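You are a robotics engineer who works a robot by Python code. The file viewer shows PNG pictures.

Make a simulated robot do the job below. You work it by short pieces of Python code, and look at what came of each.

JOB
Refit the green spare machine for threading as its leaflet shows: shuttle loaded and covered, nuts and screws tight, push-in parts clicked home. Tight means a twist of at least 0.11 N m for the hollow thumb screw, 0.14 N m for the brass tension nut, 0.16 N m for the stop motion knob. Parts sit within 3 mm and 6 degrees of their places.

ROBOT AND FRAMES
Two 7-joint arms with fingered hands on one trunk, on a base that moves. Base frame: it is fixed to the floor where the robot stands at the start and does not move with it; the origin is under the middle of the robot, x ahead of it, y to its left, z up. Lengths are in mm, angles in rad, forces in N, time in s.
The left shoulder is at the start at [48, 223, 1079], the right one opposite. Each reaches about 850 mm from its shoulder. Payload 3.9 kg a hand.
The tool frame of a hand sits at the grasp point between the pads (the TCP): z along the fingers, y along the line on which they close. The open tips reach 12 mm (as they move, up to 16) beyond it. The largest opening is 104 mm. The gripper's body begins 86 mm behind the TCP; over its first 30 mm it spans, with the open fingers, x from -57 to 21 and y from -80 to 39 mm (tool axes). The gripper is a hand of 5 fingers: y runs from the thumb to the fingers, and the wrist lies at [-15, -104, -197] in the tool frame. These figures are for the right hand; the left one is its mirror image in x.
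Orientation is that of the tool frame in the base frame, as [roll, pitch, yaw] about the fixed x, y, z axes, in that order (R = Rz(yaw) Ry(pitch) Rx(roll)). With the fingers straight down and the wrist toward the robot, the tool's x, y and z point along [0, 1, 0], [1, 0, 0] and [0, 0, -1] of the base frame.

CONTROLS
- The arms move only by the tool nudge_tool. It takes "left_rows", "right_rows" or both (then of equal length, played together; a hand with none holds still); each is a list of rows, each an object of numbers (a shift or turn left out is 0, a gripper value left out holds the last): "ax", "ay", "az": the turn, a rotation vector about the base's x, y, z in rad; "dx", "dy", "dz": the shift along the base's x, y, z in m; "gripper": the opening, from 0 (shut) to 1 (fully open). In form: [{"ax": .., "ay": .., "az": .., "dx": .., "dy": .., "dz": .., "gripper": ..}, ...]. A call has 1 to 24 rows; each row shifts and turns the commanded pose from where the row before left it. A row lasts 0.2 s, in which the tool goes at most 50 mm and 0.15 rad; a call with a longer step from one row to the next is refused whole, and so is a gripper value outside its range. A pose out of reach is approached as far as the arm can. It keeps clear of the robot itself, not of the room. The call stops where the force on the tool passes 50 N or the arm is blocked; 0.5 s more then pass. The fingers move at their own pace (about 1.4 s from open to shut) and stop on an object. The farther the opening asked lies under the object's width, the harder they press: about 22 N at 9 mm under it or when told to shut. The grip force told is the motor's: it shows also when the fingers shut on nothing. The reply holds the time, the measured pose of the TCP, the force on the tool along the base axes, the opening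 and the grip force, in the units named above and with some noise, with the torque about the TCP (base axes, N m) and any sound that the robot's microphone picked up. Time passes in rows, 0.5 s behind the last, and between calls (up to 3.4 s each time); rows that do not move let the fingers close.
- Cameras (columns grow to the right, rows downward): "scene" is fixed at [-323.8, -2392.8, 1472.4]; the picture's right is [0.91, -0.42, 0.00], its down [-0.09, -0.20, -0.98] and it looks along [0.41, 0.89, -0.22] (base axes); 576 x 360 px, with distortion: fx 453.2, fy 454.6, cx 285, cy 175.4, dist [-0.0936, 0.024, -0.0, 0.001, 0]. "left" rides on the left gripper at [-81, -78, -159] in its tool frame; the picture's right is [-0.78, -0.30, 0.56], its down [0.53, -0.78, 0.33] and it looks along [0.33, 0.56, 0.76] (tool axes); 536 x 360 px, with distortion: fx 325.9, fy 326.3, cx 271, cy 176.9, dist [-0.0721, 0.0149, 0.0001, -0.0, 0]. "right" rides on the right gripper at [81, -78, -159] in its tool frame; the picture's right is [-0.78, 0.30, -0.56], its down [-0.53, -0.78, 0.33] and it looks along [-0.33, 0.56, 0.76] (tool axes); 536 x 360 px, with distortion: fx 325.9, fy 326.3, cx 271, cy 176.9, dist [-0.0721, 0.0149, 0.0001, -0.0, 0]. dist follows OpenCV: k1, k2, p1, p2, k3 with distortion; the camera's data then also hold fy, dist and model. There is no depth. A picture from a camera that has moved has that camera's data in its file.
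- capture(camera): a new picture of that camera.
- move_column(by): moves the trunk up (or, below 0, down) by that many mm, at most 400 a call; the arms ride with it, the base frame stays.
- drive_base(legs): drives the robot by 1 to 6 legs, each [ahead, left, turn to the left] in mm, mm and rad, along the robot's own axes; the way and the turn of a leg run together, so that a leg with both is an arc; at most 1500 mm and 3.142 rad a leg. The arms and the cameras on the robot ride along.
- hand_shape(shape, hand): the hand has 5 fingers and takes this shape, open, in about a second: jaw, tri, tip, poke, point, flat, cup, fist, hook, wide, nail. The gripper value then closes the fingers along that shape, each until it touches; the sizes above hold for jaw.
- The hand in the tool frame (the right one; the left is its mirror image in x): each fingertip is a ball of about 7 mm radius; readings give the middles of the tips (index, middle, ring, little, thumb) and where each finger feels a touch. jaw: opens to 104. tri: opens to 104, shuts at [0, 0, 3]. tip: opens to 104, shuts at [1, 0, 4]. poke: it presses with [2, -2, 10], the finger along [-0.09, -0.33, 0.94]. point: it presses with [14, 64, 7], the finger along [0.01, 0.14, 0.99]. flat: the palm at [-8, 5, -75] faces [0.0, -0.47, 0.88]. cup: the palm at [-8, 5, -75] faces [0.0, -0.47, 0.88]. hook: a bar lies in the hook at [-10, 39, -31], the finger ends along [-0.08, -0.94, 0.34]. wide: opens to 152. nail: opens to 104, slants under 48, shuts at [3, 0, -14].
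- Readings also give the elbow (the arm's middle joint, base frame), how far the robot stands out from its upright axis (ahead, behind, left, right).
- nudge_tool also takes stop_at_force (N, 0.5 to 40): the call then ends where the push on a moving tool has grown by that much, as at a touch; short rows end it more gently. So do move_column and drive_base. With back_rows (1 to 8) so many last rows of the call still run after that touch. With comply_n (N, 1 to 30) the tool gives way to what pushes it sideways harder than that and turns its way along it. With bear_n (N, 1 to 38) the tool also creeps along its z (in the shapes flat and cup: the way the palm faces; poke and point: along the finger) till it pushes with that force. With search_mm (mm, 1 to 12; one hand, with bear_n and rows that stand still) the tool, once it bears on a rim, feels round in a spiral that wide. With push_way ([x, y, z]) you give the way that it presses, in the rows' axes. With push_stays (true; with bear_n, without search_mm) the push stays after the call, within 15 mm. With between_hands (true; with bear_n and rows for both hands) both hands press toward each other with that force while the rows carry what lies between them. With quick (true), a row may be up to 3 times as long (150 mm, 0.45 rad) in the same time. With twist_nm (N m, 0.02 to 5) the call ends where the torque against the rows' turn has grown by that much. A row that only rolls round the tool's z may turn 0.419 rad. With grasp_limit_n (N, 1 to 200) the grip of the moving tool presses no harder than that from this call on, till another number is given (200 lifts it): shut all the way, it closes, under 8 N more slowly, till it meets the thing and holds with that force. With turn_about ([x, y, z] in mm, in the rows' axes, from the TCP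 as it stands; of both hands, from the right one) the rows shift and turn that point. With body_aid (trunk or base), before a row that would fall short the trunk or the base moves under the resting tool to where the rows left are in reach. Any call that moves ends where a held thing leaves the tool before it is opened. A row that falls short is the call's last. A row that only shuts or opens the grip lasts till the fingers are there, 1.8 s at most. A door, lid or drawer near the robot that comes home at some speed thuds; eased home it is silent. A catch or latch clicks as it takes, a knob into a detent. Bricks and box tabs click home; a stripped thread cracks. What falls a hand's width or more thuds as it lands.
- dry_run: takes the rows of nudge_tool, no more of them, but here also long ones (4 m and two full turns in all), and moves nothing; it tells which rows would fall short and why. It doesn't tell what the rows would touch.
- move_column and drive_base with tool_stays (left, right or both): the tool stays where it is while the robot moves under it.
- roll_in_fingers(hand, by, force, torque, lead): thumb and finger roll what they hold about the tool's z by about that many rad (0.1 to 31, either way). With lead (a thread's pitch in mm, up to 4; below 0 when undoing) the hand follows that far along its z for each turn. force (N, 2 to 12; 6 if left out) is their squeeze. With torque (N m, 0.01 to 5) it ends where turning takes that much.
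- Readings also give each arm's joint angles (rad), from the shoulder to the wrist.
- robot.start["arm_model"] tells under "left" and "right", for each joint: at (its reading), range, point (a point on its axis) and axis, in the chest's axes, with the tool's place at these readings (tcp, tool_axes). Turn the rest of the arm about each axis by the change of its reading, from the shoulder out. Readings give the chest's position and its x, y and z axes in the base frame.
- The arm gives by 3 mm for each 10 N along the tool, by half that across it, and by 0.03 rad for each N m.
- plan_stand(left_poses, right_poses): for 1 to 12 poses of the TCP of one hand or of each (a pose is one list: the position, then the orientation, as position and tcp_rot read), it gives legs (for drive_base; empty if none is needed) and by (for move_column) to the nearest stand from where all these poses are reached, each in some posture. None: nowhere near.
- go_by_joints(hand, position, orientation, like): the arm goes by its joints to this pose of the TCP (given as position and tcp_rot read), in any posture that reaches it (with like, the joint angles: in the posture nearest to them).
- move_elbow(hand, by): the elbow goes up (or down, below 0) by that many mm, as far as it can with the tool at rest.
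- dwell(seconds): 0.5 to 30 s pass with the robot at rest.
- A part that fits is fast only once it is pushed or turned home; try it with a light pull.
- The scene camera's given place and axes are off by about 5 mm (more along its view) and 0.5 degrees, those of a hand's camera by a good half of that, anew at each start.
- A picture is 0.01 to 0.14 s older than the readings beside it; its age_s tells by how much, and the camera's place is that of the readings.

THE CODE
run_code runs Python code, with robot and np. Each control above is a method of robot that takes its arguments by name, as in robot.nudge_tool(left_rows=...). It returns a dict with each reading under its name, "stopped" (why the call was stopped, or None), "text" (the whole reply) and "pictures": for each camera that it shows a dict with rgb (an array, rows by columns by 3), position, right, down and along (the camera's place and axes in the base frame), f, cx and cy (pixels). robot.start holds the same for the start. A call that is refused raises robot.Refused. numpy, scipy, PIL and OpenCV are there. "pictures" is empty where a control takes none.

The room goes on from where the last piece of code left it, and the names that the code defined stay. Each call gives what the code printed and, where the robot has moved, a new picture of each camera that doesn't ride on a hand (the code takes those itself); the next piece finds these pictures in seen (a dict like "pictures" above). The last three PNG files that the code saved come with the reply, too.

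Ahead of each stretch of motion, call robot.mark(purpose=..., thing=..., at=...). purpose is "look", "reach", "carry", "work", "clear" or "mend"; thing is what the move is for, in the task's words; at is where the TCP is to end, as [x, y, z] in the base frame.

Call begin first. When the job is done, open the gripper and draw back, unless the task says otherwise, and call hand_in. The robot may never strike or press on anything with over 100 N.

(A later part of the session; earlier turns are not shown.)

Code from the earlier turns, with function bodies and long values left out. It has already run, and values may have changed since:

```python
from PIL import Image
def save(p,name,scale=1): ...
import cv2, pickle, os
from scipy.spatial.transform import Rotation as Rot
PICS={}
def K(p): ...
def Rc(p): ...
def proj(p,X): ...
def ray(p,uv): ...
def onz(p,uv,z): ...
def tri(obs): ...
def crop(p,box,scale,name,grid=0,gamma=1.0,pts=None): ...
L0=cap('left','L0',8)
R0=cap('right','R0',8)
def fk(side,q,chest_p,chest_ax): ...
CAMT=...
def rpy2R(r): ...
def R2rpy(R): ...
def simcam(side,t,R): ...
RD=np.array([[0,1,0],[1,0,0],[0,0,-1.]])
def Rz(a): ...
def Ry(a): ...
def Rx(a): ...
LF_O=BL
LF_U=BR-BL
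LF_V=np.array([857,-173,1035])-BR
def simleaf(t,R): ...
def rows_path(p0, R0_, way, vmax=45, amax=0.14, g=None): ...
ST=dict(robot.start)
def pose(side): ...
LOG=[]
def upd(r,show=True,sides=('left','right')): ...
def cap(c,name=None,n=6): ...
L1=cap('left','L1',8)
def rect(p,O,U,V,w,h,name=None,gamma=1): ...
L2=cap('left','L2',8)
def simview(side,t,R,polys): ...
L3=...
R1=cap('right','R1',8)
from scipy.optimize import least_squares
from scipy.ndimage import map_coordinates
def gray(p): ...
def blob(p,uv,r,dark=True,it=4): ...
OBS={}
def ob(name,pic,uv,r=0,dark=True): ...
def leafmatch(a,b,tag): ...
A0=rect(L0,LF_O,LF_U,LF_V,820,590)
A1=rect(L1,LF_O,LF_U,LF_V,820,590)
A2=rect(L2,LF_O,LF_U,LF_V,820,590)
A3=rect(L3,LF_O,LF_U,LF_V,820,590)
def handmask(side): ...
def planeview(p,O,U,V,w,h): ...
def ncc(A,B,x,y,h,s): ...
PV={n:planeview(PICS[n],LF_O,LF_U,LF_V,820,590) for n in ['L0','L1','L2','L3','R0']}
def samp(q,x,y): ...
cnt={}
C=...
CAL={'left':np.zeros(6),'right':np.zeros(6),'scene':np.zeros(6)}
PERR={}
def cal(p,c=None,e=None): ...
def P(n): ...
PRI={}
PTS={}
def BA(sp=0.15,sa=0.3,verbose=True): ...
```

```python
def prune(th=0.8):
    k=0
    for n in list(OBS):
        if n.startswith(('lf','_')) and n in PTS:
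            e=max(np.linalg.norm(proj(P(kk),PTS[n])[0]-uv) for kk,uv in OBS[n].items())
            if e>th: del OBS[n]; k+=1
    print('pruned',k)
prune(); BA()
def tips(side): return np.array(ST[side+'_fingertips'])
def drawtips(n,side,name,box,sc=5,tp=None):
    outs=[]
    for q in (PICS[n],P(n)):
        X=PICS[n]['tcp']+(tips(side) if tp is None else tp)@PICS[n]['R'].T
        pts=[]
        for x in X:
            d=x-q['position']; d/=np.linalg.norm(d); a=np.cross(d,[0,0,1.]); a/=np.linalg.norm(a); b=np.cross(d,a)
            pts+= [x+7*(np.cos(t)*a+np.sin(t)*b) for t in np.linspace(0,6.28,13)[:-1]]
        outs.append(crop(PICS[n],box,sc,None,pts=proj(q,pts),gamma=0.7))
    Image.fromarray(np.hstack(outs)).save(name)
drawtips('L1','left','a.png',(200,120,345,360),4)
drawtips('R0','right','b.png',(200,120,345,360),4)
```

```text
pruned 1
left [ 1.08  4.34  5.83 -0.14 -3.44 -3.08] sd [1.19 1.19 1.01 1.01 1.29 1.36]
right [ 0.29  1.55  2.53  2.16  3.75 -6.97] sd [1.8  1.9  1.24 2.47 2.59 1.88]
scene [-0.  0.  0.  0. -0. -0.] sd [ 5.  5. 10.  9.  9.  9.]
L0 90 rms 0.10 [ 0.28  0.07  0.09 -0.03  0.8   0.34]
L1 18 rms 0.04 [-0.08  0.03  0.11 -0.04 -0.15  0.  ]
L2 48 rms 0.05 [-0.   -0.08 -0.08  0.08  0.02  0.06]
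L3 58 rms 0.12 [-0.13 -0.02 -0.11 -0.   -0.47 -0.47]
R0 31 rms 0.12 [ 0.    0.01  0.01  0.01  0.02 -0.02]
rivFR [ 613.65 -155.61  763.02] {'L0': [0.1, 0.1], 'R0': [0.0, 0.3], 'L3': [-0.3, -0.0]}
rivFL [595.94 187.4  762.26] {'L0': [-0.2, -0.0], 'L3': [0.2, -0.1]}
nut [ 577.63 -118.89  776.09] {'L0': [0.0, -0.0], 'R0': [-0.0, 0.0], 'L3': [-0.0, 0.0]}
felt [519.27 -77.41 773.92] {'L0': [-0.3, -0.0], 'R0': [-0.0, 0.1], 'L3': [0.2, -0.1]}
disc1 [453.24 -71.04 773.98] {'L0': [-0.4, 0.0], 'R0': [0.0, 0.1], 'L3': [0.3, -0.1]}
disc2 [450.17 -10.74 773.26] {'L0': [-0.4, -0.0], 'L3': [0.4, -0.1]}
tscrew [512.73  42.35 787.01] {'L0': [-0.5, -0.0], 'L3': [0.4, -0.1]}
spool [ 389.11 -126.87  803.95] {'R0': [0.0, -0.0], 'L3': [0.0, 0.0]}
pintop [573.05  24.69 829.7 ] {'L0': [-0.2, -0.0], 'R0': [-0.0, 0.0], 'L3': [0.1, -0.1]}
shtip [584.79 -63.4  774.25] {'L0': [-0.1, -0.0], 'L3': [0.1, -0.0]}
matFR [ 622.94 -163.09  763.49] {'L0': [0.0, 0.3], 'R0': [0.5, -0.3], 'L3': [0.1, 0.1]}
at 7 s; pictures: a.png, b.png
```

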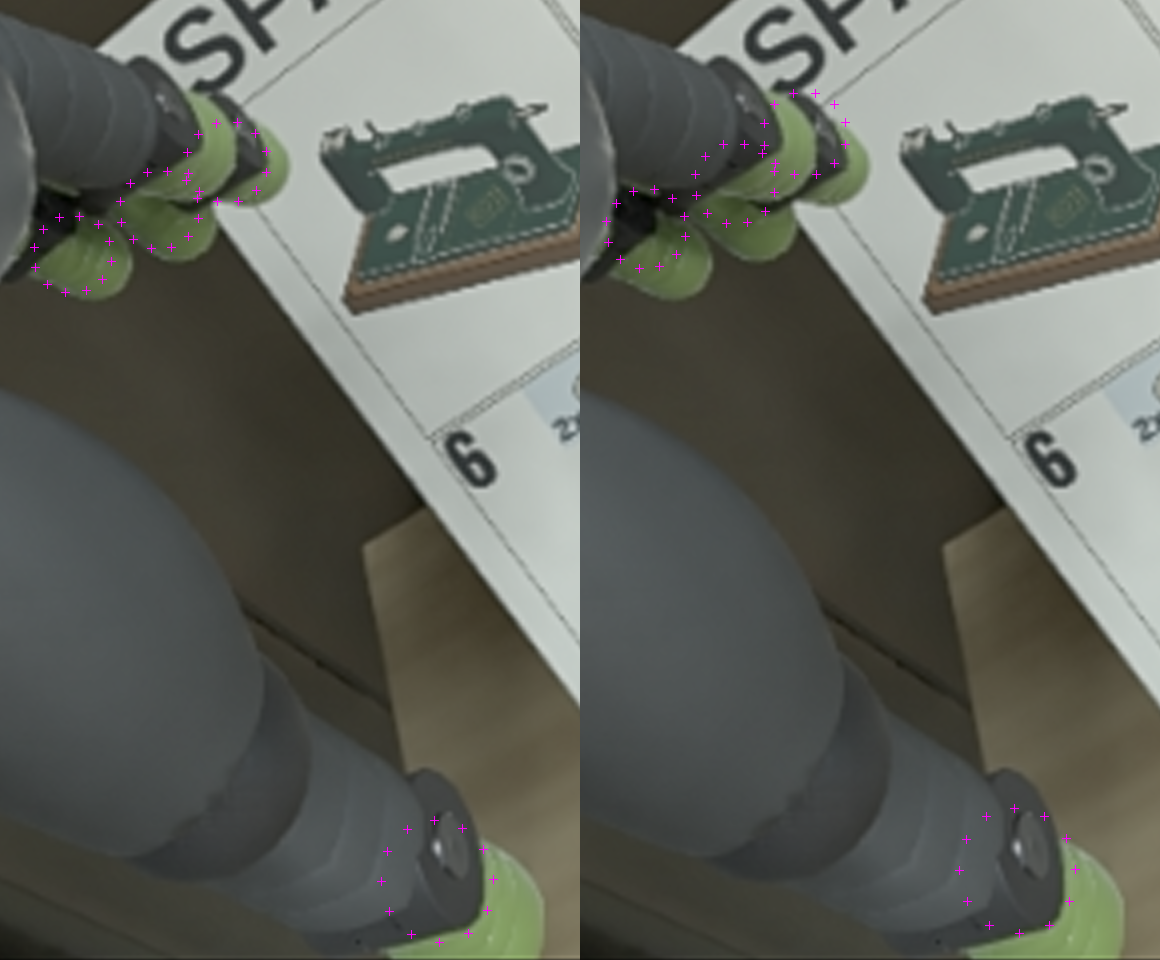

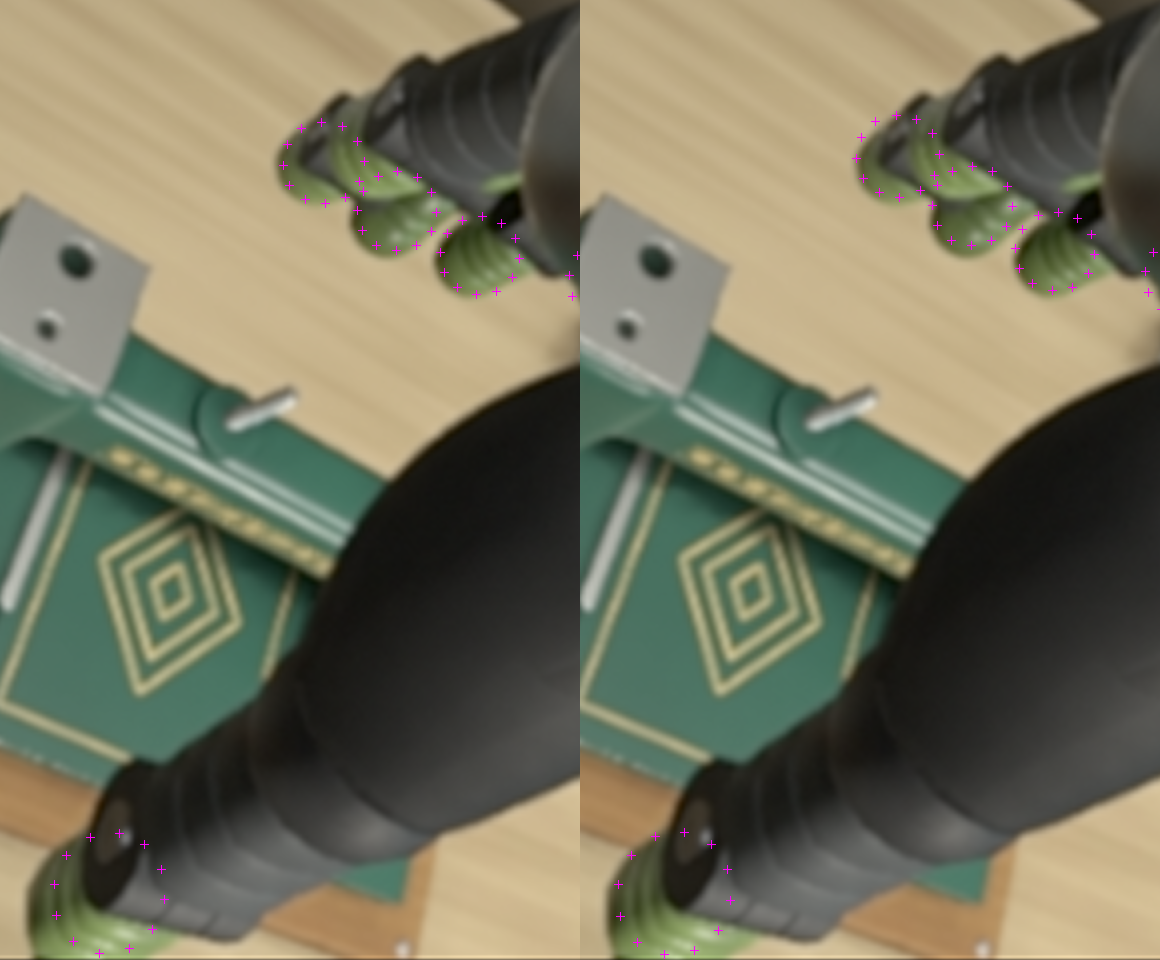

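```python
R1['name']='R1'
g0=gray(R0).astype(np.float32); g1=gray(R1).astype(np.float32)
for uv,z in [((55,134),775),((100,124),775),((28,214),804),((218,185),1000),((81,268),800),((242,267),810),((130,40),800),((300,356-12),800)]:
    m=ncc(g0,g1,uv[0],uv[1],9,4)
    X=onz(R0,uv,z); print(uv,np.round(np.array(m[:2])-uv,2),round(m[2],3),proj(R1,X)[0]-uv)
print(LOG[-1])
for t in LOG: print([l for l in t.split('\n') if l.startswith(('right_position','chest pos','left_fingertips','right_fingertips','robot x'))])
```

```text
(55, 134) [0.94 0.24] 0.981 [0.55 0.11]
(100, 124) [0.79 0.2 ] 0.989 [0.47 0.08]
(28, 214) [1.23 0.1 ] 0.987 [0.67 0.04]
(218, 185) [0.57 0.24] 0.985 [0.31 0.1 ]
(81, 268) [ 1.09 -0.16] 0.994 [ 0.58 -0.07]
(242, 267) [ 0.49 -0.02] 0.915 [ 0.34 -0.11]
(130, 40) [0.87 0.5 ] 0.983 [0.38 0.1 ]
(300, 344) [ 0.33 -0.11] 0.997 [ 0.3  -0.19]
clock: 6.9
left_position: [383.9, 120.3, 1033.7]
left_tcp_rot: [-3.14, -0.003, 1.138]
left_wrist_force: [0.3, -1.0, 0.6]
left_ft_torque: [-0.02, 0.01, -0.01]
left_grip_width: 103.6
left_gripper_force: 0.1
left_shape: jaw
left_fingertips: [[-5.8, 57.9, 2.8], [10.6, 59.4, 4.2], [28.3, 59.8, 0.4], [42.3, 56.9, -18.7], [0.2, -58.3, 1.4]]
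left_joint angles: [1.651, 0.775, -0.874, 2.304, 1.414, -1.765, 0.984]
left_elbow: [292.6, 441.6, 1078.6]
right_position: [368.5, -287.3, 1164.7]
right_tcp_rot: [-3.139, -0.002, 1.571]
right_wrist_force: [-0.3, 0.2, -0.4]
right_ft_torque: [-0.01, -0.02, 0.01]
right_grip_width: 103.6
right_gripper_force: 0.1
right_shape: jaw
right_fingertips: [[5.9, 58.2, 2.9], [-11.1, 59.6, 3.5], [-27.8, 59.2, -0.5], [-43.0, 56.7, -18.5], [-1.2, -59.2, 2.2]]
right_joint angles: [2.077, 1.093, -0.899, 2.032, -1.489, 2.011, -2.224]
right_elbow: [198.3, -506.7, 1149.6]
left joints allow a turn about the tool's z of: [3.665, -2.618]
trunk travel left (down, up): [-200.0, 191.0]
robot x, y, heading: [1.0, -1.4, 0.005]
stands out: [464.0, 415.0, 517.0, 585.0]
chest position: [9.4, -1.2, 1083.7]
chest axes: [[0.9912, 0.0, -0.1322], [0.0, 1.0, 0.0007], [0.1322, -0.0007, 0.9912]]
['left_fingertips: [[-5.8, 57.9, 2.8], [10.6, 59.4, 4.2], [28.3, 59.8, 0.4], [42.3, 56.9, -18.7], [0.2, -58.3, 1.4]]', 'right_position: [368.9, -287.5, 1165.8]', 'right_fingertips: [[5.9, 58.2, 2.9], [-11.1, 59.6, 3.5], [-27.8, 59.2, -0.5], [-43.0, 56.7, -18.5], [-1.2, -59.2, 2.2]]', 'robot x, y, heading: [1.0, -1.4, 0.005]', 'chest position: [9.6, -0.8, 1082.4]']
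['left_fingertips: [[-5.8, 57.9, 2.8], [10.6, 59.4, 4.2], [28.3, 59.8, 0.4], [42.3, 56.9, -18.7], [0.2, -58.3, 1.4]]', 'right_position: [368.2, -287.5, 1165.0]', 'right_fingertips: [[5.9, 58.2, 2.9], [-11.1, 59.6, 3.5], [-27.8, 59.2, -0.5], [-43.0, 56.7, -18.5], [-1.2, -59.2, 2.2]]', 'robot x, y, heading: [1.0, -1.4, 0.005]', 'chest position: [10.1, -1.4, 1082.9]']
['left_fingertips: [[-5.8, 57.9, 2.8], [10.6, 59.4, 4.2], [28.3, 59.8, 0.4], [42.3, 56.9, -18.7], [0.2, -58.3, 1.4]]', 'right_position: [368.5, -287.3, 1164.7]', 'right_fingertips: [[5.9, 58.2, 2.9], [-11.1, 59.6, 3.5], [-27.8, 59.2, -0.5], [-43.0, 56.7, -18.5], [-1.2, -59.2, 2.2]]', 'robot x, y, heading: [1.0, -1.4, 0.005]', 'chest position: [9.4, -1.2, 1083.7]']
at 7 s; pictures: none, as the robot has not moved
```

```python
crop(R0,(130,150,300,320),7,'a.png',grid=10,gamma=0.7)
S1=cap('scene','S1',10); S1['name']='S1'
crop(S1,(190,150,310,245),11,'b.png',grid=10,gamma=0.8)
```

```text
at 7 s; pictures: a.png, b.png
```

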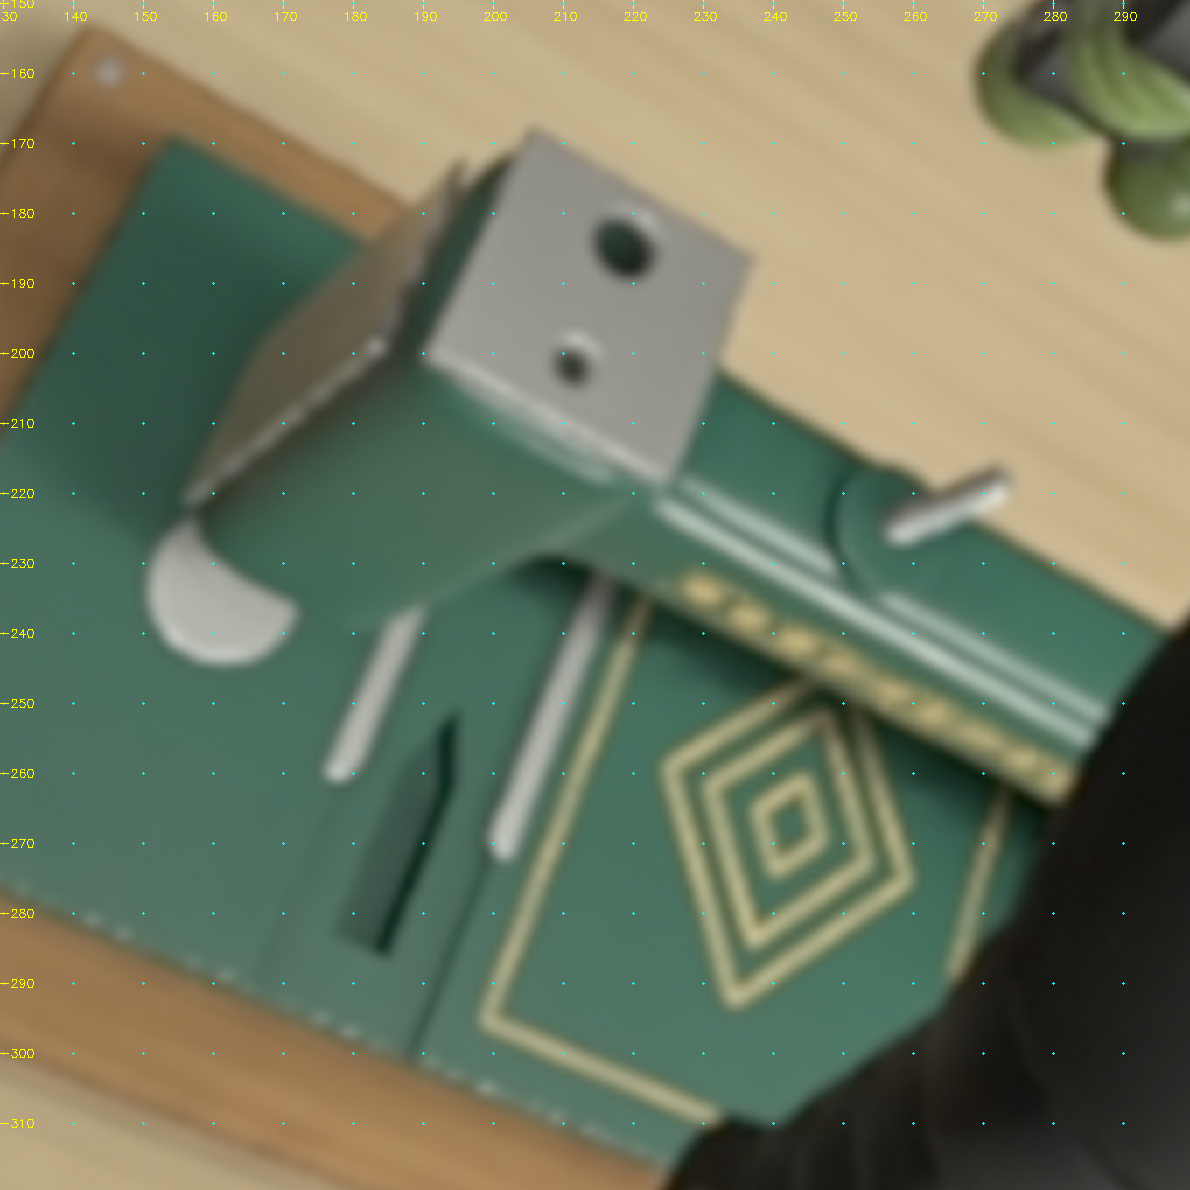

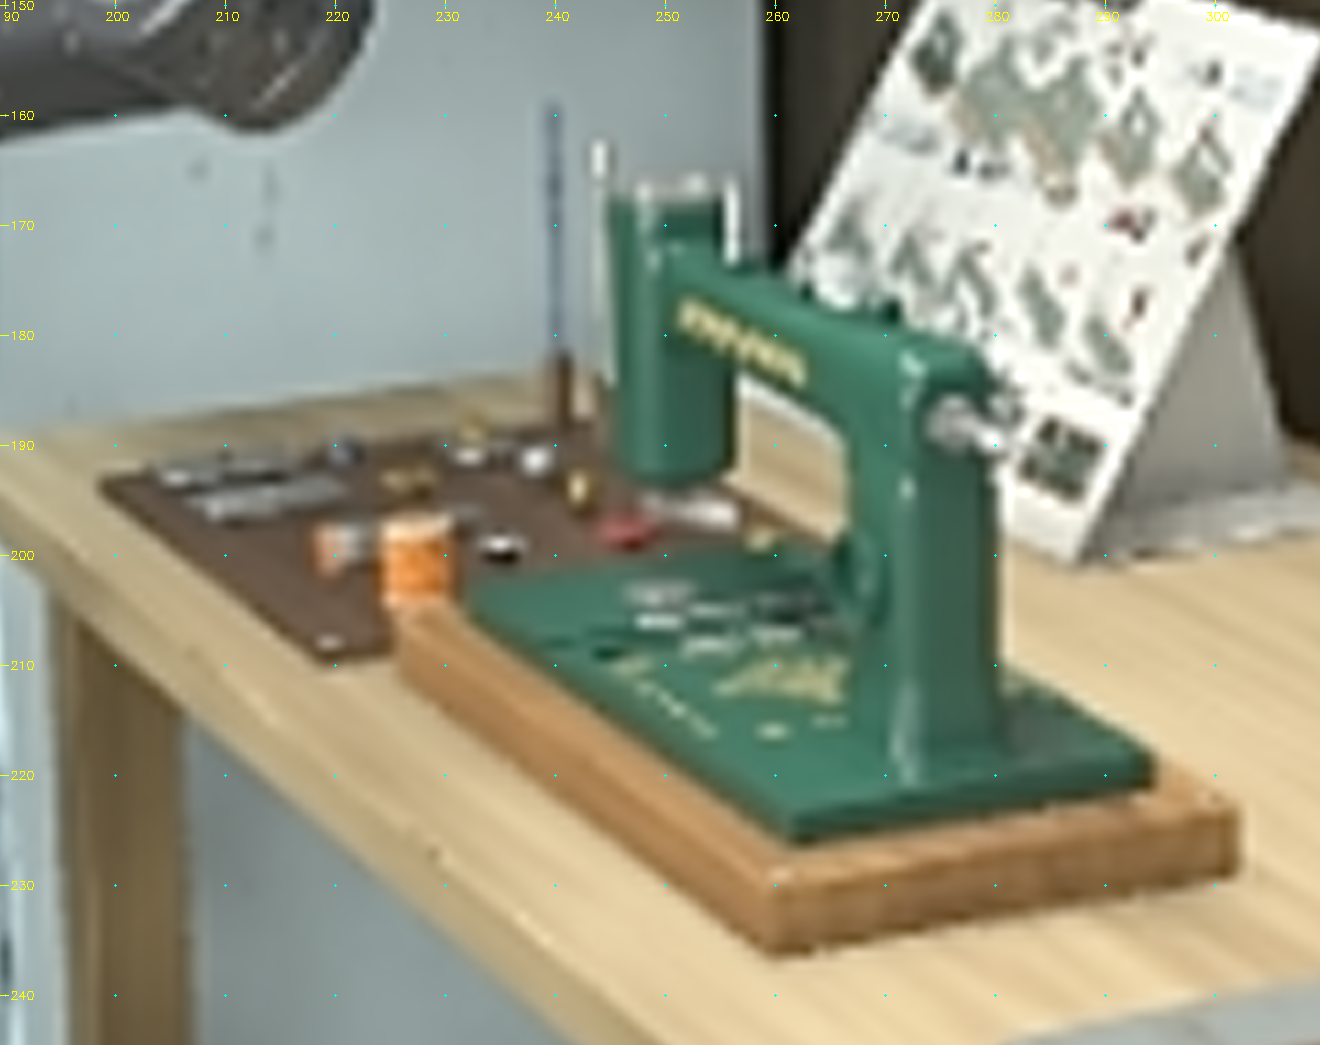

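```python
ob('rivNR','R0',(30.5,272.3),4,False); ob('rivNR','S1',(219.5,208))
ob('spool','S1',(227.5,197.2)); ob('nut','S1',(258.7,198)); ob('tscrew','S1',(238.3,190.3)); ob('felt','S1',(246.5,197.6)); ob('disc1','S1',(235,199))
ob('studtop','R0',(272.3,218.3)); ob('studtop','S1',(255.9,165.9))
ob('headFR','R0',(225,218.6)); ob('headFR','S1',(248.7,167))
ob('bedFL','R0',(100.7,264.3)); ob('bedFL','S1',(232,202.7))
ob('bedFR','R0',(300.3,345.5)); ob('bedFR','S1',(261.5,223.3))
ob('wrivFR','R0',(300.3,357),3,False); ob('wrivFR','S1',(260.7,228.8))
ob('bar1top','L0',(311,292.7)); ob('bar1top','S1',(244,162.2))
ob('leafBR','L0',(457.7,142.2)); ob('leafBR','R0',(168,96.3)); ob('leafBR','S1',(287.4,201))
BA(0.6,1.2)
zb=PTS['bedFL'][2]
print('pocket',onz(P('R0'),[(195,250.5),(177.5,283),(185,286)],zb-2))
print('lips',onz(P('R0'),[(178,260.5),(201,271.8)],zb+1))
print('head',onz(P('R0'),[(206,167.7),(237,186.3),(225,218.6),(190.3,200),(219,184.5),(211.7,201)],PTS['headFR'][2]))
print('bobbin',onz(P('L3'),(521,140),795),proj(P('S1'),onz(P('L3'),(521,140),795)))
```

```text
left [-0.5   1.03  3.16 -1.66 -3.14  0.53] sd [1.51 1.67 1.64 1.98 2.36 2.21]
right [ 1.96  0.91  1.29  2.02  1.9  -3.7 ] sd [1.93 1.92 1.67 2.81 2.86 2.14]
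scene [-1.81  0.07 -2.35 -4.79  4.   -0.66] sd [4.48 4.75 8.63 2.41 2.13 4.84]
L0 92 rms 0.07 [ 0.23  0.53  0.35 -0.43  1.48  1.16]
L1 18 rms 0.03 [-0.1  -0.23  0.52  0.37 -0.45 -0.1 ]
L2 48 rms 0.04 [ 0.01 -0.08 -0.32  0.23 -0.02  0.93]
L3 58 rms 0.07 [-0.17 -0.12 -0.37 -0.29 -1.11 -2.61]
R0 38 rms 0.11 [ 0.11  0.05  0.07  0.14  0.13 -0.24]
S1 13 rms 0.24 [-0.03  0.   -0.01 -0.08  0.07 -0.01]
rivFR [ 612.17 -155.45  768.73] {'L0': [0.1, 0.1], 'R0': [0.0, 0.2], 'L3': [-0.3, -0.0]}
rivFL [595.54 186.19 767.7 ] {'L0': [-0.1, -0.0], 'L3': [0.1, -0.0]}
nut [ 576.37 -118.9   781.88] {'L0': [0.1, 0.0], 'R0': [-0.1, -0.0], 'L3': [-0.1, 0.0], 'S1': [0.3, -0.0]}
felt [518.38 -77.57 779.94] {'L0': [-0.1, -0.0], 'R0': [-0.1, 0.1], 'L3': [0.1, -0.1], 'S1': [0.2, 0.0]}
disc1 [452.74 -71.18 779.87] {'L0': [-0.2, -0.1], 'R0': [-0.0, 0.2], 'L3': [0.1, -0.0], 'S1': [0.3, -0.3]}
disc2 [449.72 -11.12 779.6 ] {'L0': [-0.1, -0.0], 'L3': [0.1, -0.0]}
tscrew [512.02  41.58 793.39] {'L0': [-0.3, 0.1], 'L3': [0.2, -0.1], 'S1': [0.3, 0.2]}
spool [ 388.88 -126.79  810.03] {'R0': [0.0, 0.0], 'L3': [-0.0, -0.0], 'S1': [-0.2, 0.0]}
pintop [572.45  23.85 835.  ] {'L0': [0.0, -0.0], 'R0': [-0.0, -0.0], 'L3': [-0.0, 0.0]}
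shtip [583.69 -63.71 780.02] {'L0': [-0.0, -0.0], 'L3': [0.0, -0.0]}
matFR [ 621.4  -162.91  769.18] {'L0': [-0.0, 0.3], 'R0': [0.5, -0.3], 'L3': [0.1, 0.1]}
rivNR [ 330.59 -168.41  768.28] {'R0': [0.0, -0.0], 'S1': [-0.1, 0.0]}
studtop [ 465.98 -365.05 1021.69] {'R0': [-0.1, 0.1], 'S1': [0.3, -0.2]}
headFR [ 441.72 -317.16 1006.92] {'R0': [0.1, -0.1], 'S1': [-0.5, 0.2]}
bedFL [ 374.17 -241.27  811.19] {'R0': [0.1, -0.1], 'S1': [-0.6, 0.1]}
bedFR [ 393.42 -610.38  813.18] {'R0': [-0.1, 0.1], 'S1': [0.3, -0.1]}
wrivFR [ 378.32 -630.94  795.24] {'R0': [0.1, -0.1], 'S1': [-0.2, 0.1]}
bar1top [566.88  90.68 948.12] {'L0': [0.0, 0.0], 'S1': [0.0, -0.0]}
leafBR [ 722.18 -179.31  762.27] {'L0': [-0.0, -0.4], 'R0': [-0.3, 0.1], 'S1': [-0.3, 0.0]}
pocket [[ 457.56 -357.77  809.19]
 [ 399.07 -354.44  809.19]
 [ 400.08 -367.52  809.19]]
lips [[ 429.35 -338.68  812.19]
 [ 430.48 -381.24  812.19]]
head [[ 483.29 -271.65 1006.92]
 [ 485.25 -314.49 1006.92]
 [ 441.62 -317.12 1006.92]
 [ 439.13 -273.12 1006.92]
 [ 474.08 -293.91 1006.92]
 [ 451.45 -294.68 1006.92]]
bobbin [[358.61 -83.48 795.  ]] [[219.63 198.53]]
at 7 s; pictures: none, as the robot has not moved
```

```python
robot.mark(purpose='reach',thing='shuttle',at=[566,-39,770])
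r=upd(robot.hand_shape(shape='nail',hand='right')); print(r['right_fingertips'])
R2=cap('right','R2',8); R2['name']='R2'
save(R2,'a.png',2)
ob('shTL','L3',(351.7,126.7)); ob('shTR','L3',(360.2,125.3)); ob('shTL','L0',(419.5,275.3)); ob('shTR','L0',(427.3,279.6))
for n in ['shTL','shTR','shtip']: print(n,tri([(P(k),uv) for k,uv in OBS[n].items()]))
print('oil',tri([(P('L0'),(435.3,300)),(P('L3'),(373.7,132.3))]))
crop(L0,(405,235,455,290),16,'b.png',grid=5)
```

```text
t 7.8 stopped: None
  left [383.8, 120.2, 1033.7] [-3.139, -0.001, 1.136] F [-0.1, -0.5, -0.2] T [0.0, 0.0, -0.01] w 103.6 gf 0.0
  right [368.4, -287.2, 1164.8] [-3.139, -0.002, 1.571] F [0.6, 0.1, -0.2] T [0.01, 0.03, 0.02] w 97.5 gf 0.1
[[0.2, 57.8, 2.3], [-9.1, -3.1, -42.1], [-24.7, -7.1, -51.7], [-36.3, -9.4, -55.4], [-1.2, -59.2, 2.2]]
shTL (array([557.6 , -14.14, 780.75]), [0.62, 0.62])
shTR (array([547.01, -21.45, 780.87]), [0.28, 0.28])
shtip (array([583.79, -63.74, 779.81]), [0.03, 0.03])
oil (array([515.87, -18.42, 791.04]), [0.05, 0.05])
at 9 s; pictures: scene, a.png, b.png
```

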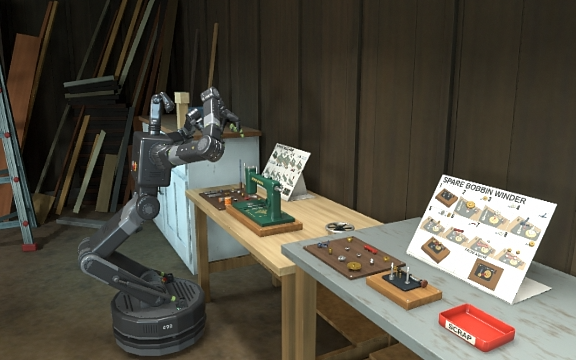

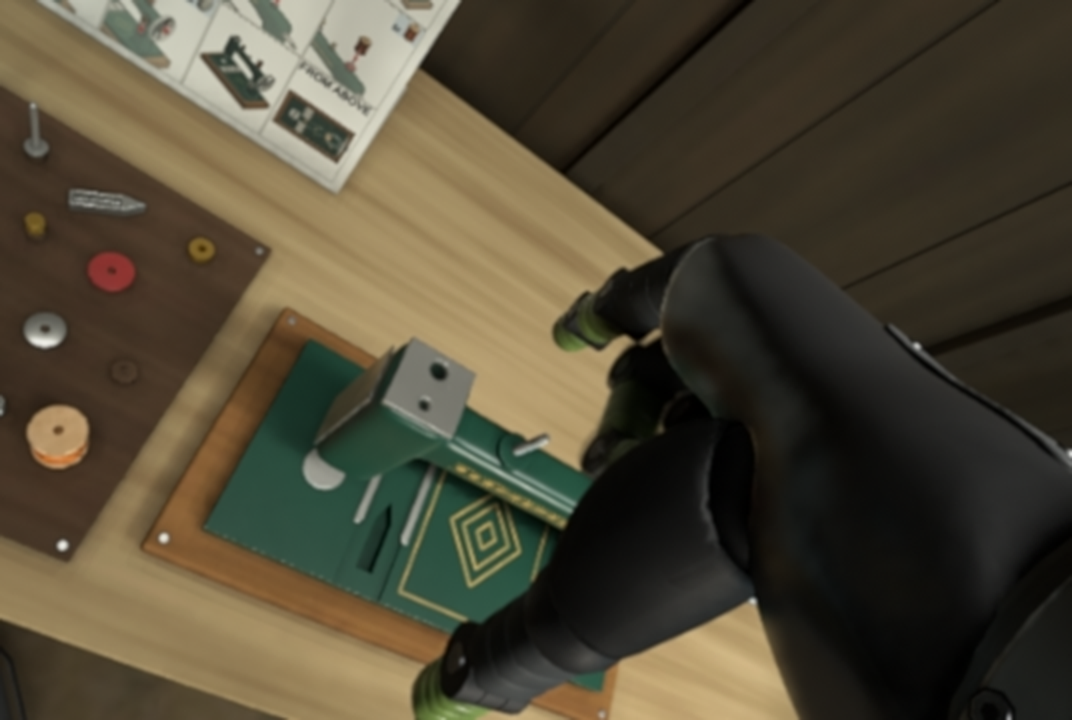

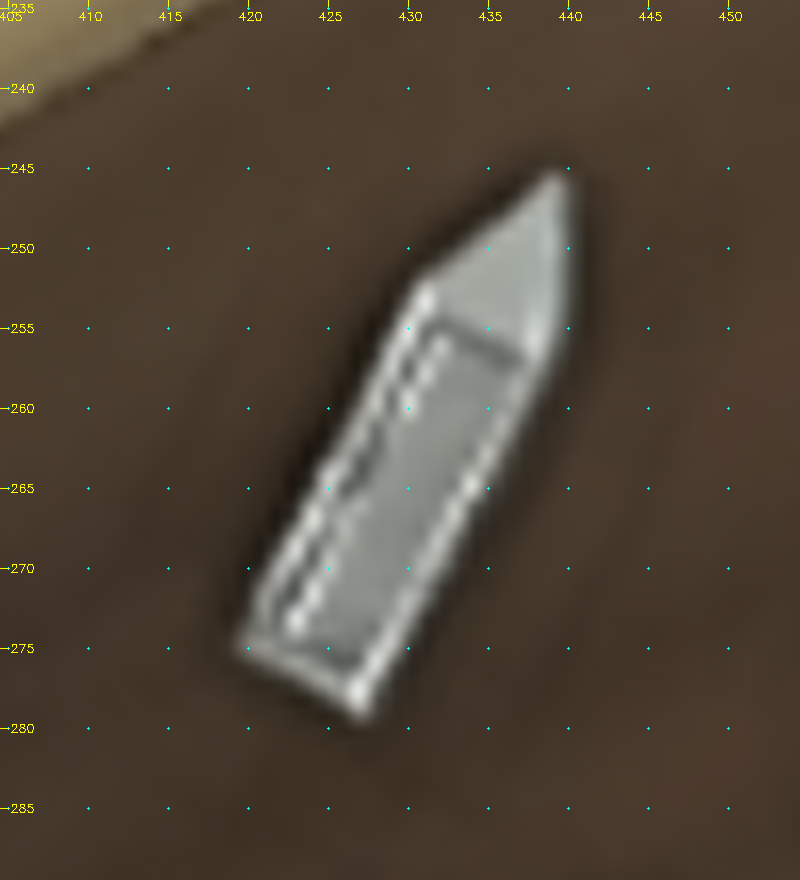

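```python
def Rtool(yaw,tilt=0,lean=0,side='right'):
    # yaw from RD (deg); tilt>0: index side down; lean>0: fingers point forward along +y_tool
    s=1 if side=='right' else -1
    return Rz(yaw)@RD@Ry(-s*tilt)@Rx(-lean)
print(Rtool(34.5,15).T)
CMD={'left':(np.array([385,120,1035.]),Rz(-25)@RD),'right':(np.array([368.4,-287.4,1165.]),RD.copy())}
def mkrows(side,way,**k):
    p,R=CMD[side]; return rows_path(p,R,way,**k)
def resample(rows,n):
    if len(rows)==n: return rows
    return rows+[{} for _ in range(n-len(rows))]
def endpose(side,rows):
    p,R=CMD[side]; p=p.copy()
    for r in rows:
        p=p+1000*np.array([r.get('dx',0),r.get('dy',0),r.get('dz',0)]); R=Rot.from_rotvec([r.get('ax',0),r.get('ay',0),r.get('az',0)]).as_matrix()@R
    return p,R
def go(left=None,right=None,dry=True,vmax=45,amax=0.14,resync=False,**kw):
    rows={}
    for s,w in (('left',left),('right',right)):
        if w is not None: rows[s]=w if isinstance(w[0],dict) else mkrows(s,w,vmax=vmax,amax=amax)
    n=max(len(v) for v in rows.values())
    for s in rows: rows[s]=[r if r else {'dx':0.0} for r in resample(rows[s],n)]
    a={s+'_rows':v for s,v in rows.items()}
    if dry:
        d=robot.dry_run(**a)
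        if 'every row is in reach' not in d['text']:
            print('DRY:',d['text']); return None
    r=robot.nudge_tool(**a,**kw); upd(r,sides=tuple(rows))
    for s in rows:
        if r['stopped'] or resync or any(k in kw for k in('bear_n','comply_n','search_mm')): CMD[s]=pose(s)
        else: CMD[s]=endpose(s,rows[s])
        print('   tips',r[s+'_fingertips'][0],r[s+'_fingertips'][4],'elbow',r[s+'_elbow'],'q',r[s+'_joint angles'],'err',pose(s)[0]-CMD[s][0])
        TIPLOG.append((s,r[s+'_shape'],r[s+'_grip_width'],r[s+'_fingertips']))
    known=('clock','left_','right_','left joints','right joints','trunk','robot x','stands','chest')
    for l in r['text'].split('\n'):
        if not l.startswith(known) or 'touch' in l or 'mean' in l: print('   >',l)
    return r
TIPLOG=[]
def cap(c,name=None,n=6):
    ims=[]
    for i in range(n):
        r=robot.capture(camera=c); p=r['pictures'][c]; ims.append(p['rgb'].astype(np.float32))
    p=dict(p); p['rgb']=np.mean(ims,0); p['cam']=c; p['name']=name
    if c!='scene': p['tcp'],p['R']=pose(c); p['tips']=np.array(ST[c+'_fingertips'])
    p['ST']=dict(ST)
    if name: PICS[name]=p
    return p
r=go(right=[((410,-200,1090),Rtool(15,6),0.5),((490,-110,930),Rtool(34.5,15),0.3)])
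if r:
    R3=cap('right','R3'); L4=cap('left','L4')
    save(R3,'a.png',2); save(L4,'b.png',2); print(r['right_fingertips'])
```

```text
[[-0.55  0.8  -0.26]
 [ 0.82  0.57  0.  ]
 [ 0.15 -0.21 -0.97]]
t 13.3 stopped: None
  right [488.9, -112.5, 933.4] [-3.136, 0.261, 2.174] F [1.1, -0.4, 0.3] T [-0.02, 0.02, 0.03] w 31.9 gf 0.0
   tips [1.4, 22.6, -13.9] [1.7, -24.7, -14.4] elbow [305.8, -428.5, 1081.6] q [1.71, 0.737, -1.393, 2.105, -2.086, 1.408, -2.452] err [-1.1 -2.5  3.4]
[[1.4, 22.6, -13.9], [-8.9, -3.5, -47.2], [-24.9, -6.7, -55.1], [-36.1, -7.8, -62.3], [1.7, -24.7, -14.4]]
at 13 s; pictures: scene, a.png, b.png
```

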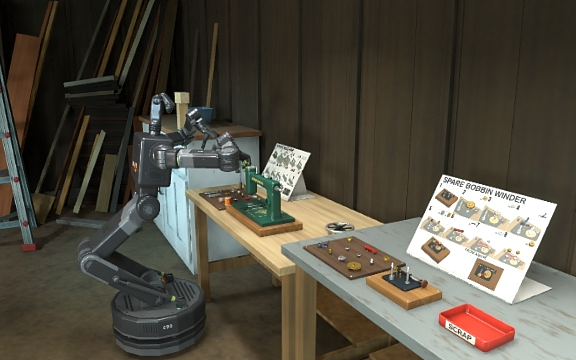

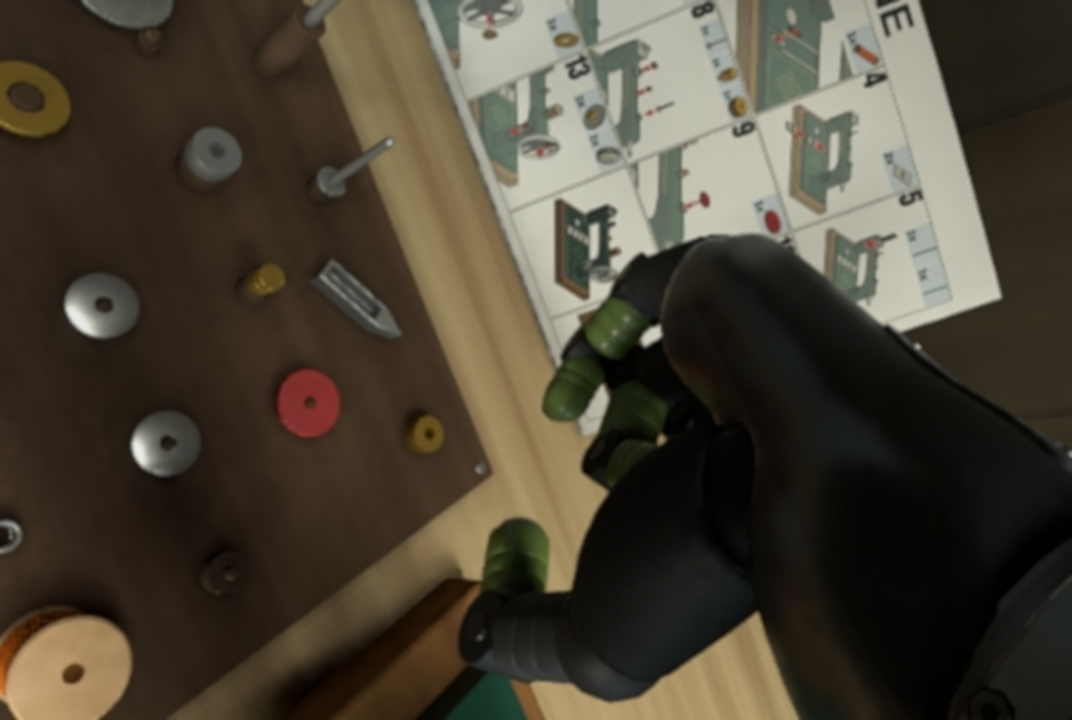

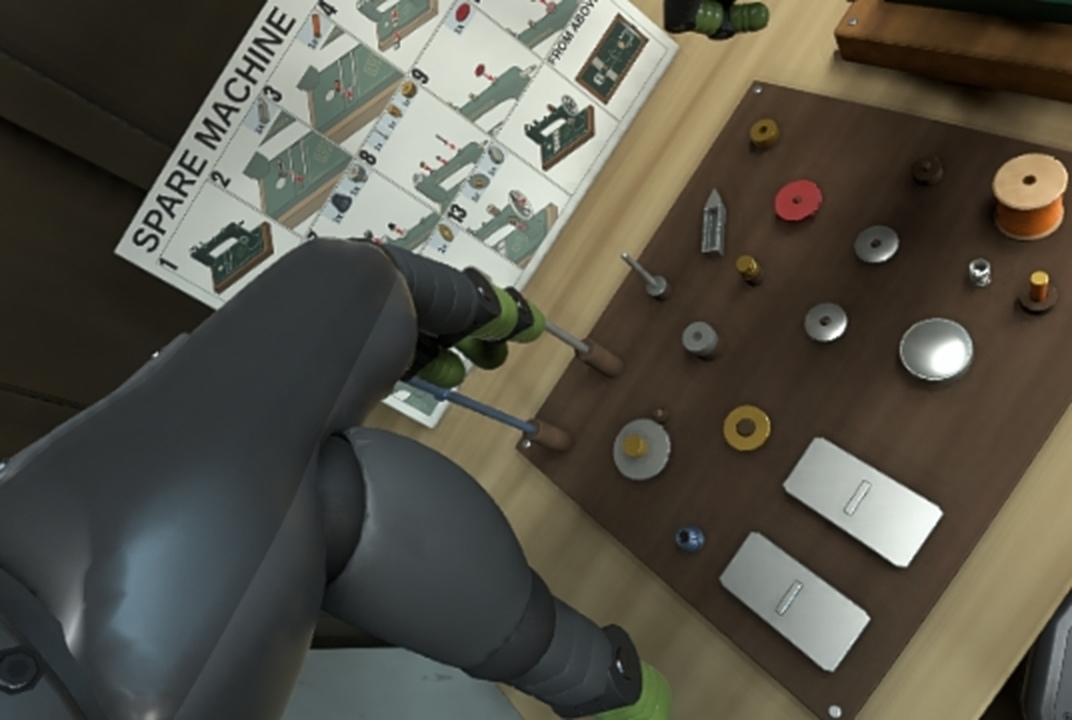

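```python
FEAT={'rivFR':(2.8,False),'rivFL':(2.8,False),'rivNR':(2.8,False),'nut':(2.6,True),'felt':(3.0,True),'disc1':(3.0,True),'disc2':(3.0,True),'tscrew':(3.2,True),'spool':(3.2,True),'pintop':(2.2,False)}
def visible(p,uv,m=6):
    u,v=uv
    return m<u<536-m and m<v<360-m and not handmask(p['cam'])[int(v),int(u)]
def autoobs(pic,names=None,skip=()):
    p=P(pic); out={}
    for n in (names or FEAT):
        if n in skip or n not in PTS: continue
        X=PTS[n]; d=(X-p['position'])@p['along']
        if d<50: continue
        uv=proj(p,X)[0]
        if not visible(p,uv): continue
        r=max(2.5,1.7*FEAT[n][0]*p['f']/d)
        b=blob(p,uv,r*1.3,FEAT[n][1],3); b=blob(p,b,r,FEAT[n][1])
        out[n]=np.round(np.array(b)-uv,1).tolist(); OBS[n][pic]=b
    print(pic,out)
autoobs('R3')
def leafobs(pic,ref='L0'):
    # match leaflet points into a new picture
    nn=[n for n in OBS if n.startswith('lf') and n in PTS]; X=np.array([PTS[n] for n in nn]); c=X.mean(0)
    nrm=np.linalg.svd(X-c)[2][2]; pr=lambda x:x-((x-c)@nrm)*nrm
    O=pr(LF_O);U=pr(LF_O+LF_U)-O;V=pr(LF_O+LF_V)-O
    A=planeview(P(ref),O,U,V,820,590);B=planeview(P(pic),O,U,V,820,590);k=0
    Ag=cv2.GaussianBlur(A[0],(0,0),1);Bg=cv2.GaussianBlur(B[0],(0,0),1.2)
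    for n in nn:
        d=ray(P(ref),OBS[n][ref])[0]; o=P(ref)['position']; Y=o+d*((c-o)@nrm)/(d@nrm)
        a,b=np.linalg.lstsq(np.c_[U,V],Y-O,rcond=None)[0]; xf,yf=a*819,(1-b)*589; x,y=int(round(xf)),int(round(yf))
        if not(32<x<788 and 32<y<558): continue
        m=ncc(Ag,Bg,x,y,18,12)
        if m and m[2]>0.9 and B[1][int(m[1])-19:int(m[1])+20,int(m[0])-19:int(m[0])+20].all():
            OBS[n][pic]=samp(B[2],m[0]+xf-x,m[1]+yf-y);k+=1
    print('leaf',k)
leafobs('R3')
BA(0.6,1.2)
for n in ['shTL','shTR','shtip']: print(n,PTS[n])
crop(R3,(145,120,215,180),14,'a.png',grid=5,pts=proj(P('R3'),[PTS[n] for n in ['shTL','shTR','shtip']]),gamma=0.8)
for n,p in PICS.items():
    if p['cam']=='right': print(n,p['R'].T@(p['position']-p['tcp']))
print(CMD['right'][1].T@(R3['position']-CMD['right'][0]))
```

```text
R3 {'rivFR': [1.5, 0.5], 'nut': [1.5, 0.3], 'felt': [1.6, 0.5], 'disc1': [2.0, 0.5], 'disc2': [2.5, 0.5], 'tscrew': [1.6, 0.6], 'spool': [2.8, 0.8], 'pintop': [1.7, 0.1]}
leaf 36
left [-1.16  0.27  3.43 -1.79 -4.04  0.58] sd [1.21 1.38 1.55 1.76 2.19 1.92]
right [ 1.86 -0.25  1.75  2.31  1.22 -3.05] sd [1.41 1.36 1.56 2.17 1.93 1.77]
scene [-1.59 -0.09 -0.61 -4.36  4.13 -1.01] sd [4.36 4.72 8.32 2.33 2.11 4.71]
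L0 94 rms 0.07 [ 0.24  0.61  0.44 -0.4   1.69  1.13]
L1 18 rms 0.03 [-0.03 -0.34  0.44  0.53 -0.34 -0.12]
L2 48 rms 0.05 [-0.08 -0.07 -0.32  0.25 -0.1   1.04]
L3 60 rms 0.08 [-0.18 -0.13 -0.37 -0.5  -1.4  -2.78]
R0 38 rms 0.11 [ 0.3   0.06  0.02  0.48  0.49 -0.55]
R3 44 rms 0.06 [-0.2  -0.08  0.07 -0.32 -0.4   0.33]
S1 13 rms 0.24 [-0.02 -0.   -0.   -0.08  0.07 -0.02]
rivFR [ 613.02 -154.85  769.78] {'L0': [0.2, 0.1], 'R0': [0.0, 0.3], 'L3': [-0.3, -0.0], 'R3': [0.0, -0.2]}
rivFL [596.35 186.38 768.99] {'L0': [-0.0, -0.0], 'L3': [0.0, -0.0]}
nut [ 577.29 -118.26  782.98] {'L0': [0.1, 0.0], 'R0': [-0.1, 0.0], 'L3': [-0.1, 0.1], 'S1': [0.3, -0.0], 'R3': [0.1, -0.0]}
felt [519.33 -77.02 780.99] {'L0': [-0.1, -0.0], 'R0': [-0.1, 0.1], 'L3': [0.1, -0.0], 'S1': [0.2, 0.0], 'R3': [0.1, -0.0]}
disc1 [453.8  -70.66 781.08] {'L0': [-0.1, -0.0], 'R0': [-0.0, 0.2], 'L3': [0.1, 0.0], 'S1': [0.3, -0.3], 'R3': [0.0, -0.0]}
disc2 [450.92 -10.78 781.14] {'L0': [-0.1, -0.1], 'L3': [-0.0, -0.2], 'R3': [-0.2, 0.0]}
tscrew [512.98  41.89 794.29] {'L0': [-0.2, 0.1], 'L3': [0.2, -0.1], 'S1': [0.3, 0.2], 'R3': [0.1, -0.1]}
spool [ 390.11 -126.27  811.2 ] {'R0': [0.1, 0.0], 'L3': [-0.1, -0.1], 'S1': [-0.2, -0.0], 'R3': [-0.1, -0.0]}
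pintop [573.25  24.26 836.28] {'L0': [0.0, 0.0], 'R0': [-0.1, -0.0], 'L3': [-0.1, 0.0], 'R3': [0.0, 0.1]}
shtip [584.56 -63.16 781.27] {'L0': [0.0, 0.0], 'L3': [-0.0, 0.0]}
matFR [ 622.25 -162.17  770.43] {'L0': [0.0, 0.3], 'R0': [0.5, -0.3], 'L3': [0.1, 0.1]}
rivNR [ 331.91 -167.71  769.21] {'R0': [0.0, -0.0], 'S1': [-0.0, 0.0]}
studtop [ 466.93 -364.1  1022.45] {'R0': [-0.1, 0.1], 'S1': [0.3, -0.2]}
headFR [ 442.71 -316.3  1007.74] {'R0': [0.1, -0.1], 'S1': [-0.5, 0.2]}
bedFL [ 375.43 -240.48  812.09] {'R0': [0.1, -0.1], 'S1': [-0.6, 0.1]}
bedFR [ 394.72 -609.04  813.86] {'R0': [-0.1, 0.1], 'S1': [0.3, -0.1]}
wrivFR [ 379.66 -629.57  795.9 ] {'R0': [0.1, -0.1], 'S1': [-0.2, 0.1]}
bar1top [567.7   90.88 949.24] {'L0': [0.0, 0.0], 'S1': [0.0, -0.0]}
leafBR [ 722.98 -178.53  763.38] {'L0': [-0.0, -0.4], 'R0': [-0.3, 0.1], 'S1': [-0.3, 0.0]}
shTL [558.37 -13.64 782.22] {'L3': [0.4, -0.1], 'L0': [-0.4, -0.0]}
shTR [547.82 -20.96 782.34] {'L3': [0.2, -0.1], 'L0': [-0.2, -0.0]}
shTL [558.37 -13.64 782.22]
shTR [547.82 -20.96 782.34]
shtip [584.56 -63.16 781.27]
R0 [  80.14  -77.6  -160.14]
R1 [  79.54  -78.1  -161.24]
R2 [  79.64  -78.1  -161.14]
R3 [  81.13  -77.16 -159.63]
[  78.66  -78.71 -163.01]
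at 13 s; pictures: a.png
```

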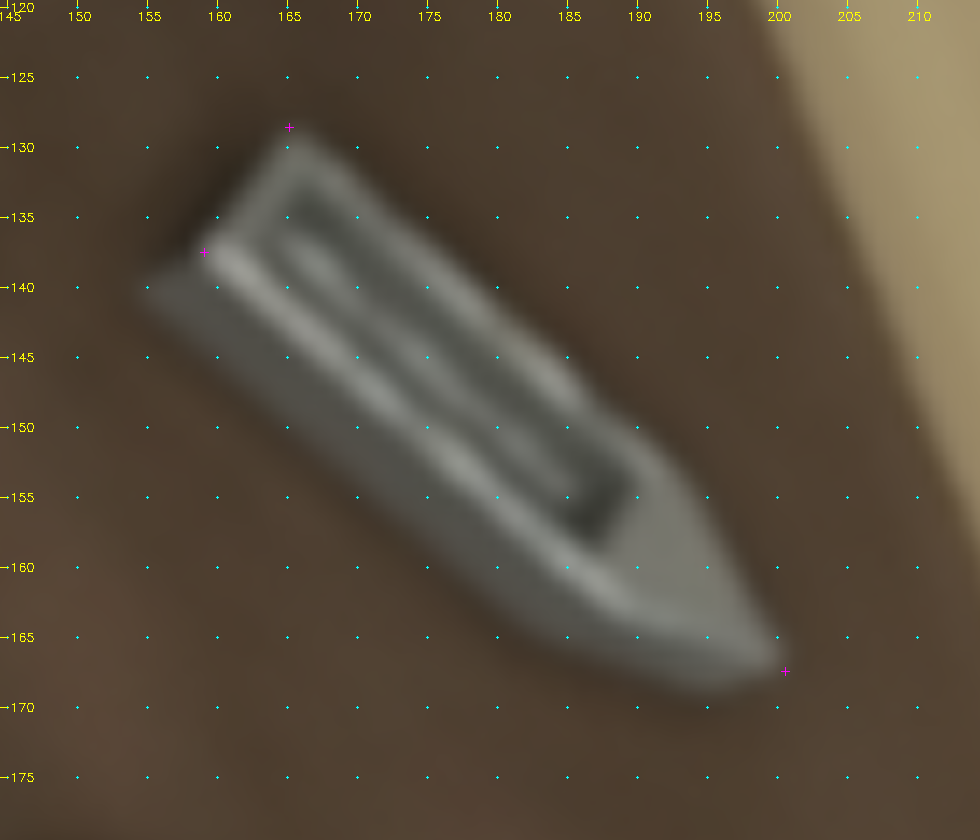

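```python
R3b=cap('right','R3b'); print(R3b['position']-R3['position'],(R3b['along']-R3['along'])*1000)
r=robot.capture(camera='right'); print(r['text'],r['taken'])
autoobs('R3b'); print({n:np.round(np.array(OBS[n]['R3b'])-OBS[n]['R3'],2).tolist() for n in FEAT if 'R3b' in OBS[n]})
def zat(p,uv,xy):
    # height at which the ray passes nearest to the vertical line through xy
    d=ray(p,uv)[0]; o=p['position']; t=((np.array(xy[:2])-o[:2])@d[:2])/(d[:2]@d[:2]); X=o+t*d
    return round(float(X[2]),1),round(float(np.linalg.norm(X[:2]-xy[:2])),1)
print(zat(P('R3'),(154,140.5),PTS['shTR']),zat(P('L3'),(362.5,128.7),PTS['shTR']))
print(onz(P('R3'),[(166,132),(162.3,137),(190.5,153.5),(187,159)],782))
```

```text
[0. 0. 0.] [0. 0. 0.]
taken 
R3b {'rivFR': [0.3, 0.1], 'nut': [0.3, -0.0], 'felt': [0.2, 0.1], 'disc1': [0.4, 0.1], 'disc2': [0.5, 0.0], 'tscrew': [0.2, 0.1], 'spool': [0.6, 0.1], 'pintop': [0.3, -0.1]}
{'rivFR': [0.0, 0.0], 'nut': [0.0, 0.0], 'felt': [-0.01, 0.0], 'disc1': [0.02, 0.01], 'disc2': [0.0, 0.01], 'tscrew': [0.0, 0.01], 'spool': [0.0, 0.0], 'pintop': [-0.01, 0.0]}
(771.8, 0.3) (771.7, 0.6)
[[558.06 -17.14 782.  ]
 [551.82 -21.14 782.  ]
 [577.73 -45.39 782.  ]
 [570.94 -49.78 782.  ]]
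at 13 s; pictures: none, as the robot has not moved
```

```python
MOUNT={}
for s in ['left','right']:
    L=[p for p in PICS.values() if p['cam']==s and 'R' in p]
    Rm=Rot.from_matrix([Rc(p)@p['R'] for p in L]).mean().as_matrix()
    MOUNT[s]=(np.array([-81. if s=='left' else 81.,-78,-159.3]),Rm); print(s,np.round(Rm,4).tolist())
Mx=np.diag([-1,1,1.])
Rm=Rot.from_matrix([MOUNT['right'][1],Mx@MOUNT['left'][1]@Mx]).mean().as_matrix()
MOUNT['right']=(MOUNT['right'][0],Rm); MOUNT['left']=(MOUNT['left'][0],Mx@Rm@Mx)
def toolpose(p,calibrated=True):
    # tool pose that goes with a picture (in the frame of the adjusted cameras)
    q=cal(p,np.zeros(6)) if calibrated else p
    t,Rm=MOUNT[p['cam']]; R=Rc(q).T@Rm
    return q['position']-R@t,R
def toolcam(side,p):
    q=dict(p); q['position']=MOUNT[side][0].copy(); q['right'],q['down'],q['along']=MOUNT[side][1]; q['name']=None
    return cal(q)
def onplane(p,uv,pt,n):
    d=ray(p,uv); n=np.array(n,float); t=((np.array(pt)-p['position'])@n)/(d@n); return p['position']+d*t[:,None]
T=toolcam('right',R3)
print(proj(T,R3['tips']))
print(onplane(T,[(259,274),(244,315),(290,320),(285,198),(308,163),(330,140)],(2,0,0),(1,0,0)))
print(toolpose(R3),R3['tcp'])
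crop(R3,(215,110,365,360),4.5,'a.png',grid=10,gamma=0.55,pts=proj(T,R3['tips']))
```

```text
left [[-0.7765, -0.2959, 0.5563], [0.5345, -0.7768, 0.333], [0.3336, 0.5559, 0.7614]]
right [[-0.7756, 0.2957, -0.5577], [-0.5352, -0.7765, 0.3326], [-0.3348, 0.5564, 0.7605]]
[[285.31 199.98]
 [327.99 236.03]
 [362.15 254.59]
 [389.55 265.01]
 [259.95 275.12]]
[[  2.   -24.14 -13.6 ]
 [  2.   -45.23 -12.6 ]
 [  2.   -47.44 -50.14]
 [  2.    23.66 -13.88]
 [  2.    44.55 -27.31]
 [  2.    54.31 -43.42]]
(array([ 489.37, -111.71,  933.44]), array([[-0.55,  0.82,  0.14],
       [ 0.8 ,  0.57, -0.22],
       [-0.26, -0.01, -0.97]])) [ 488.9 -112.5  933.4]
at 13 s; pictures: a.png
```

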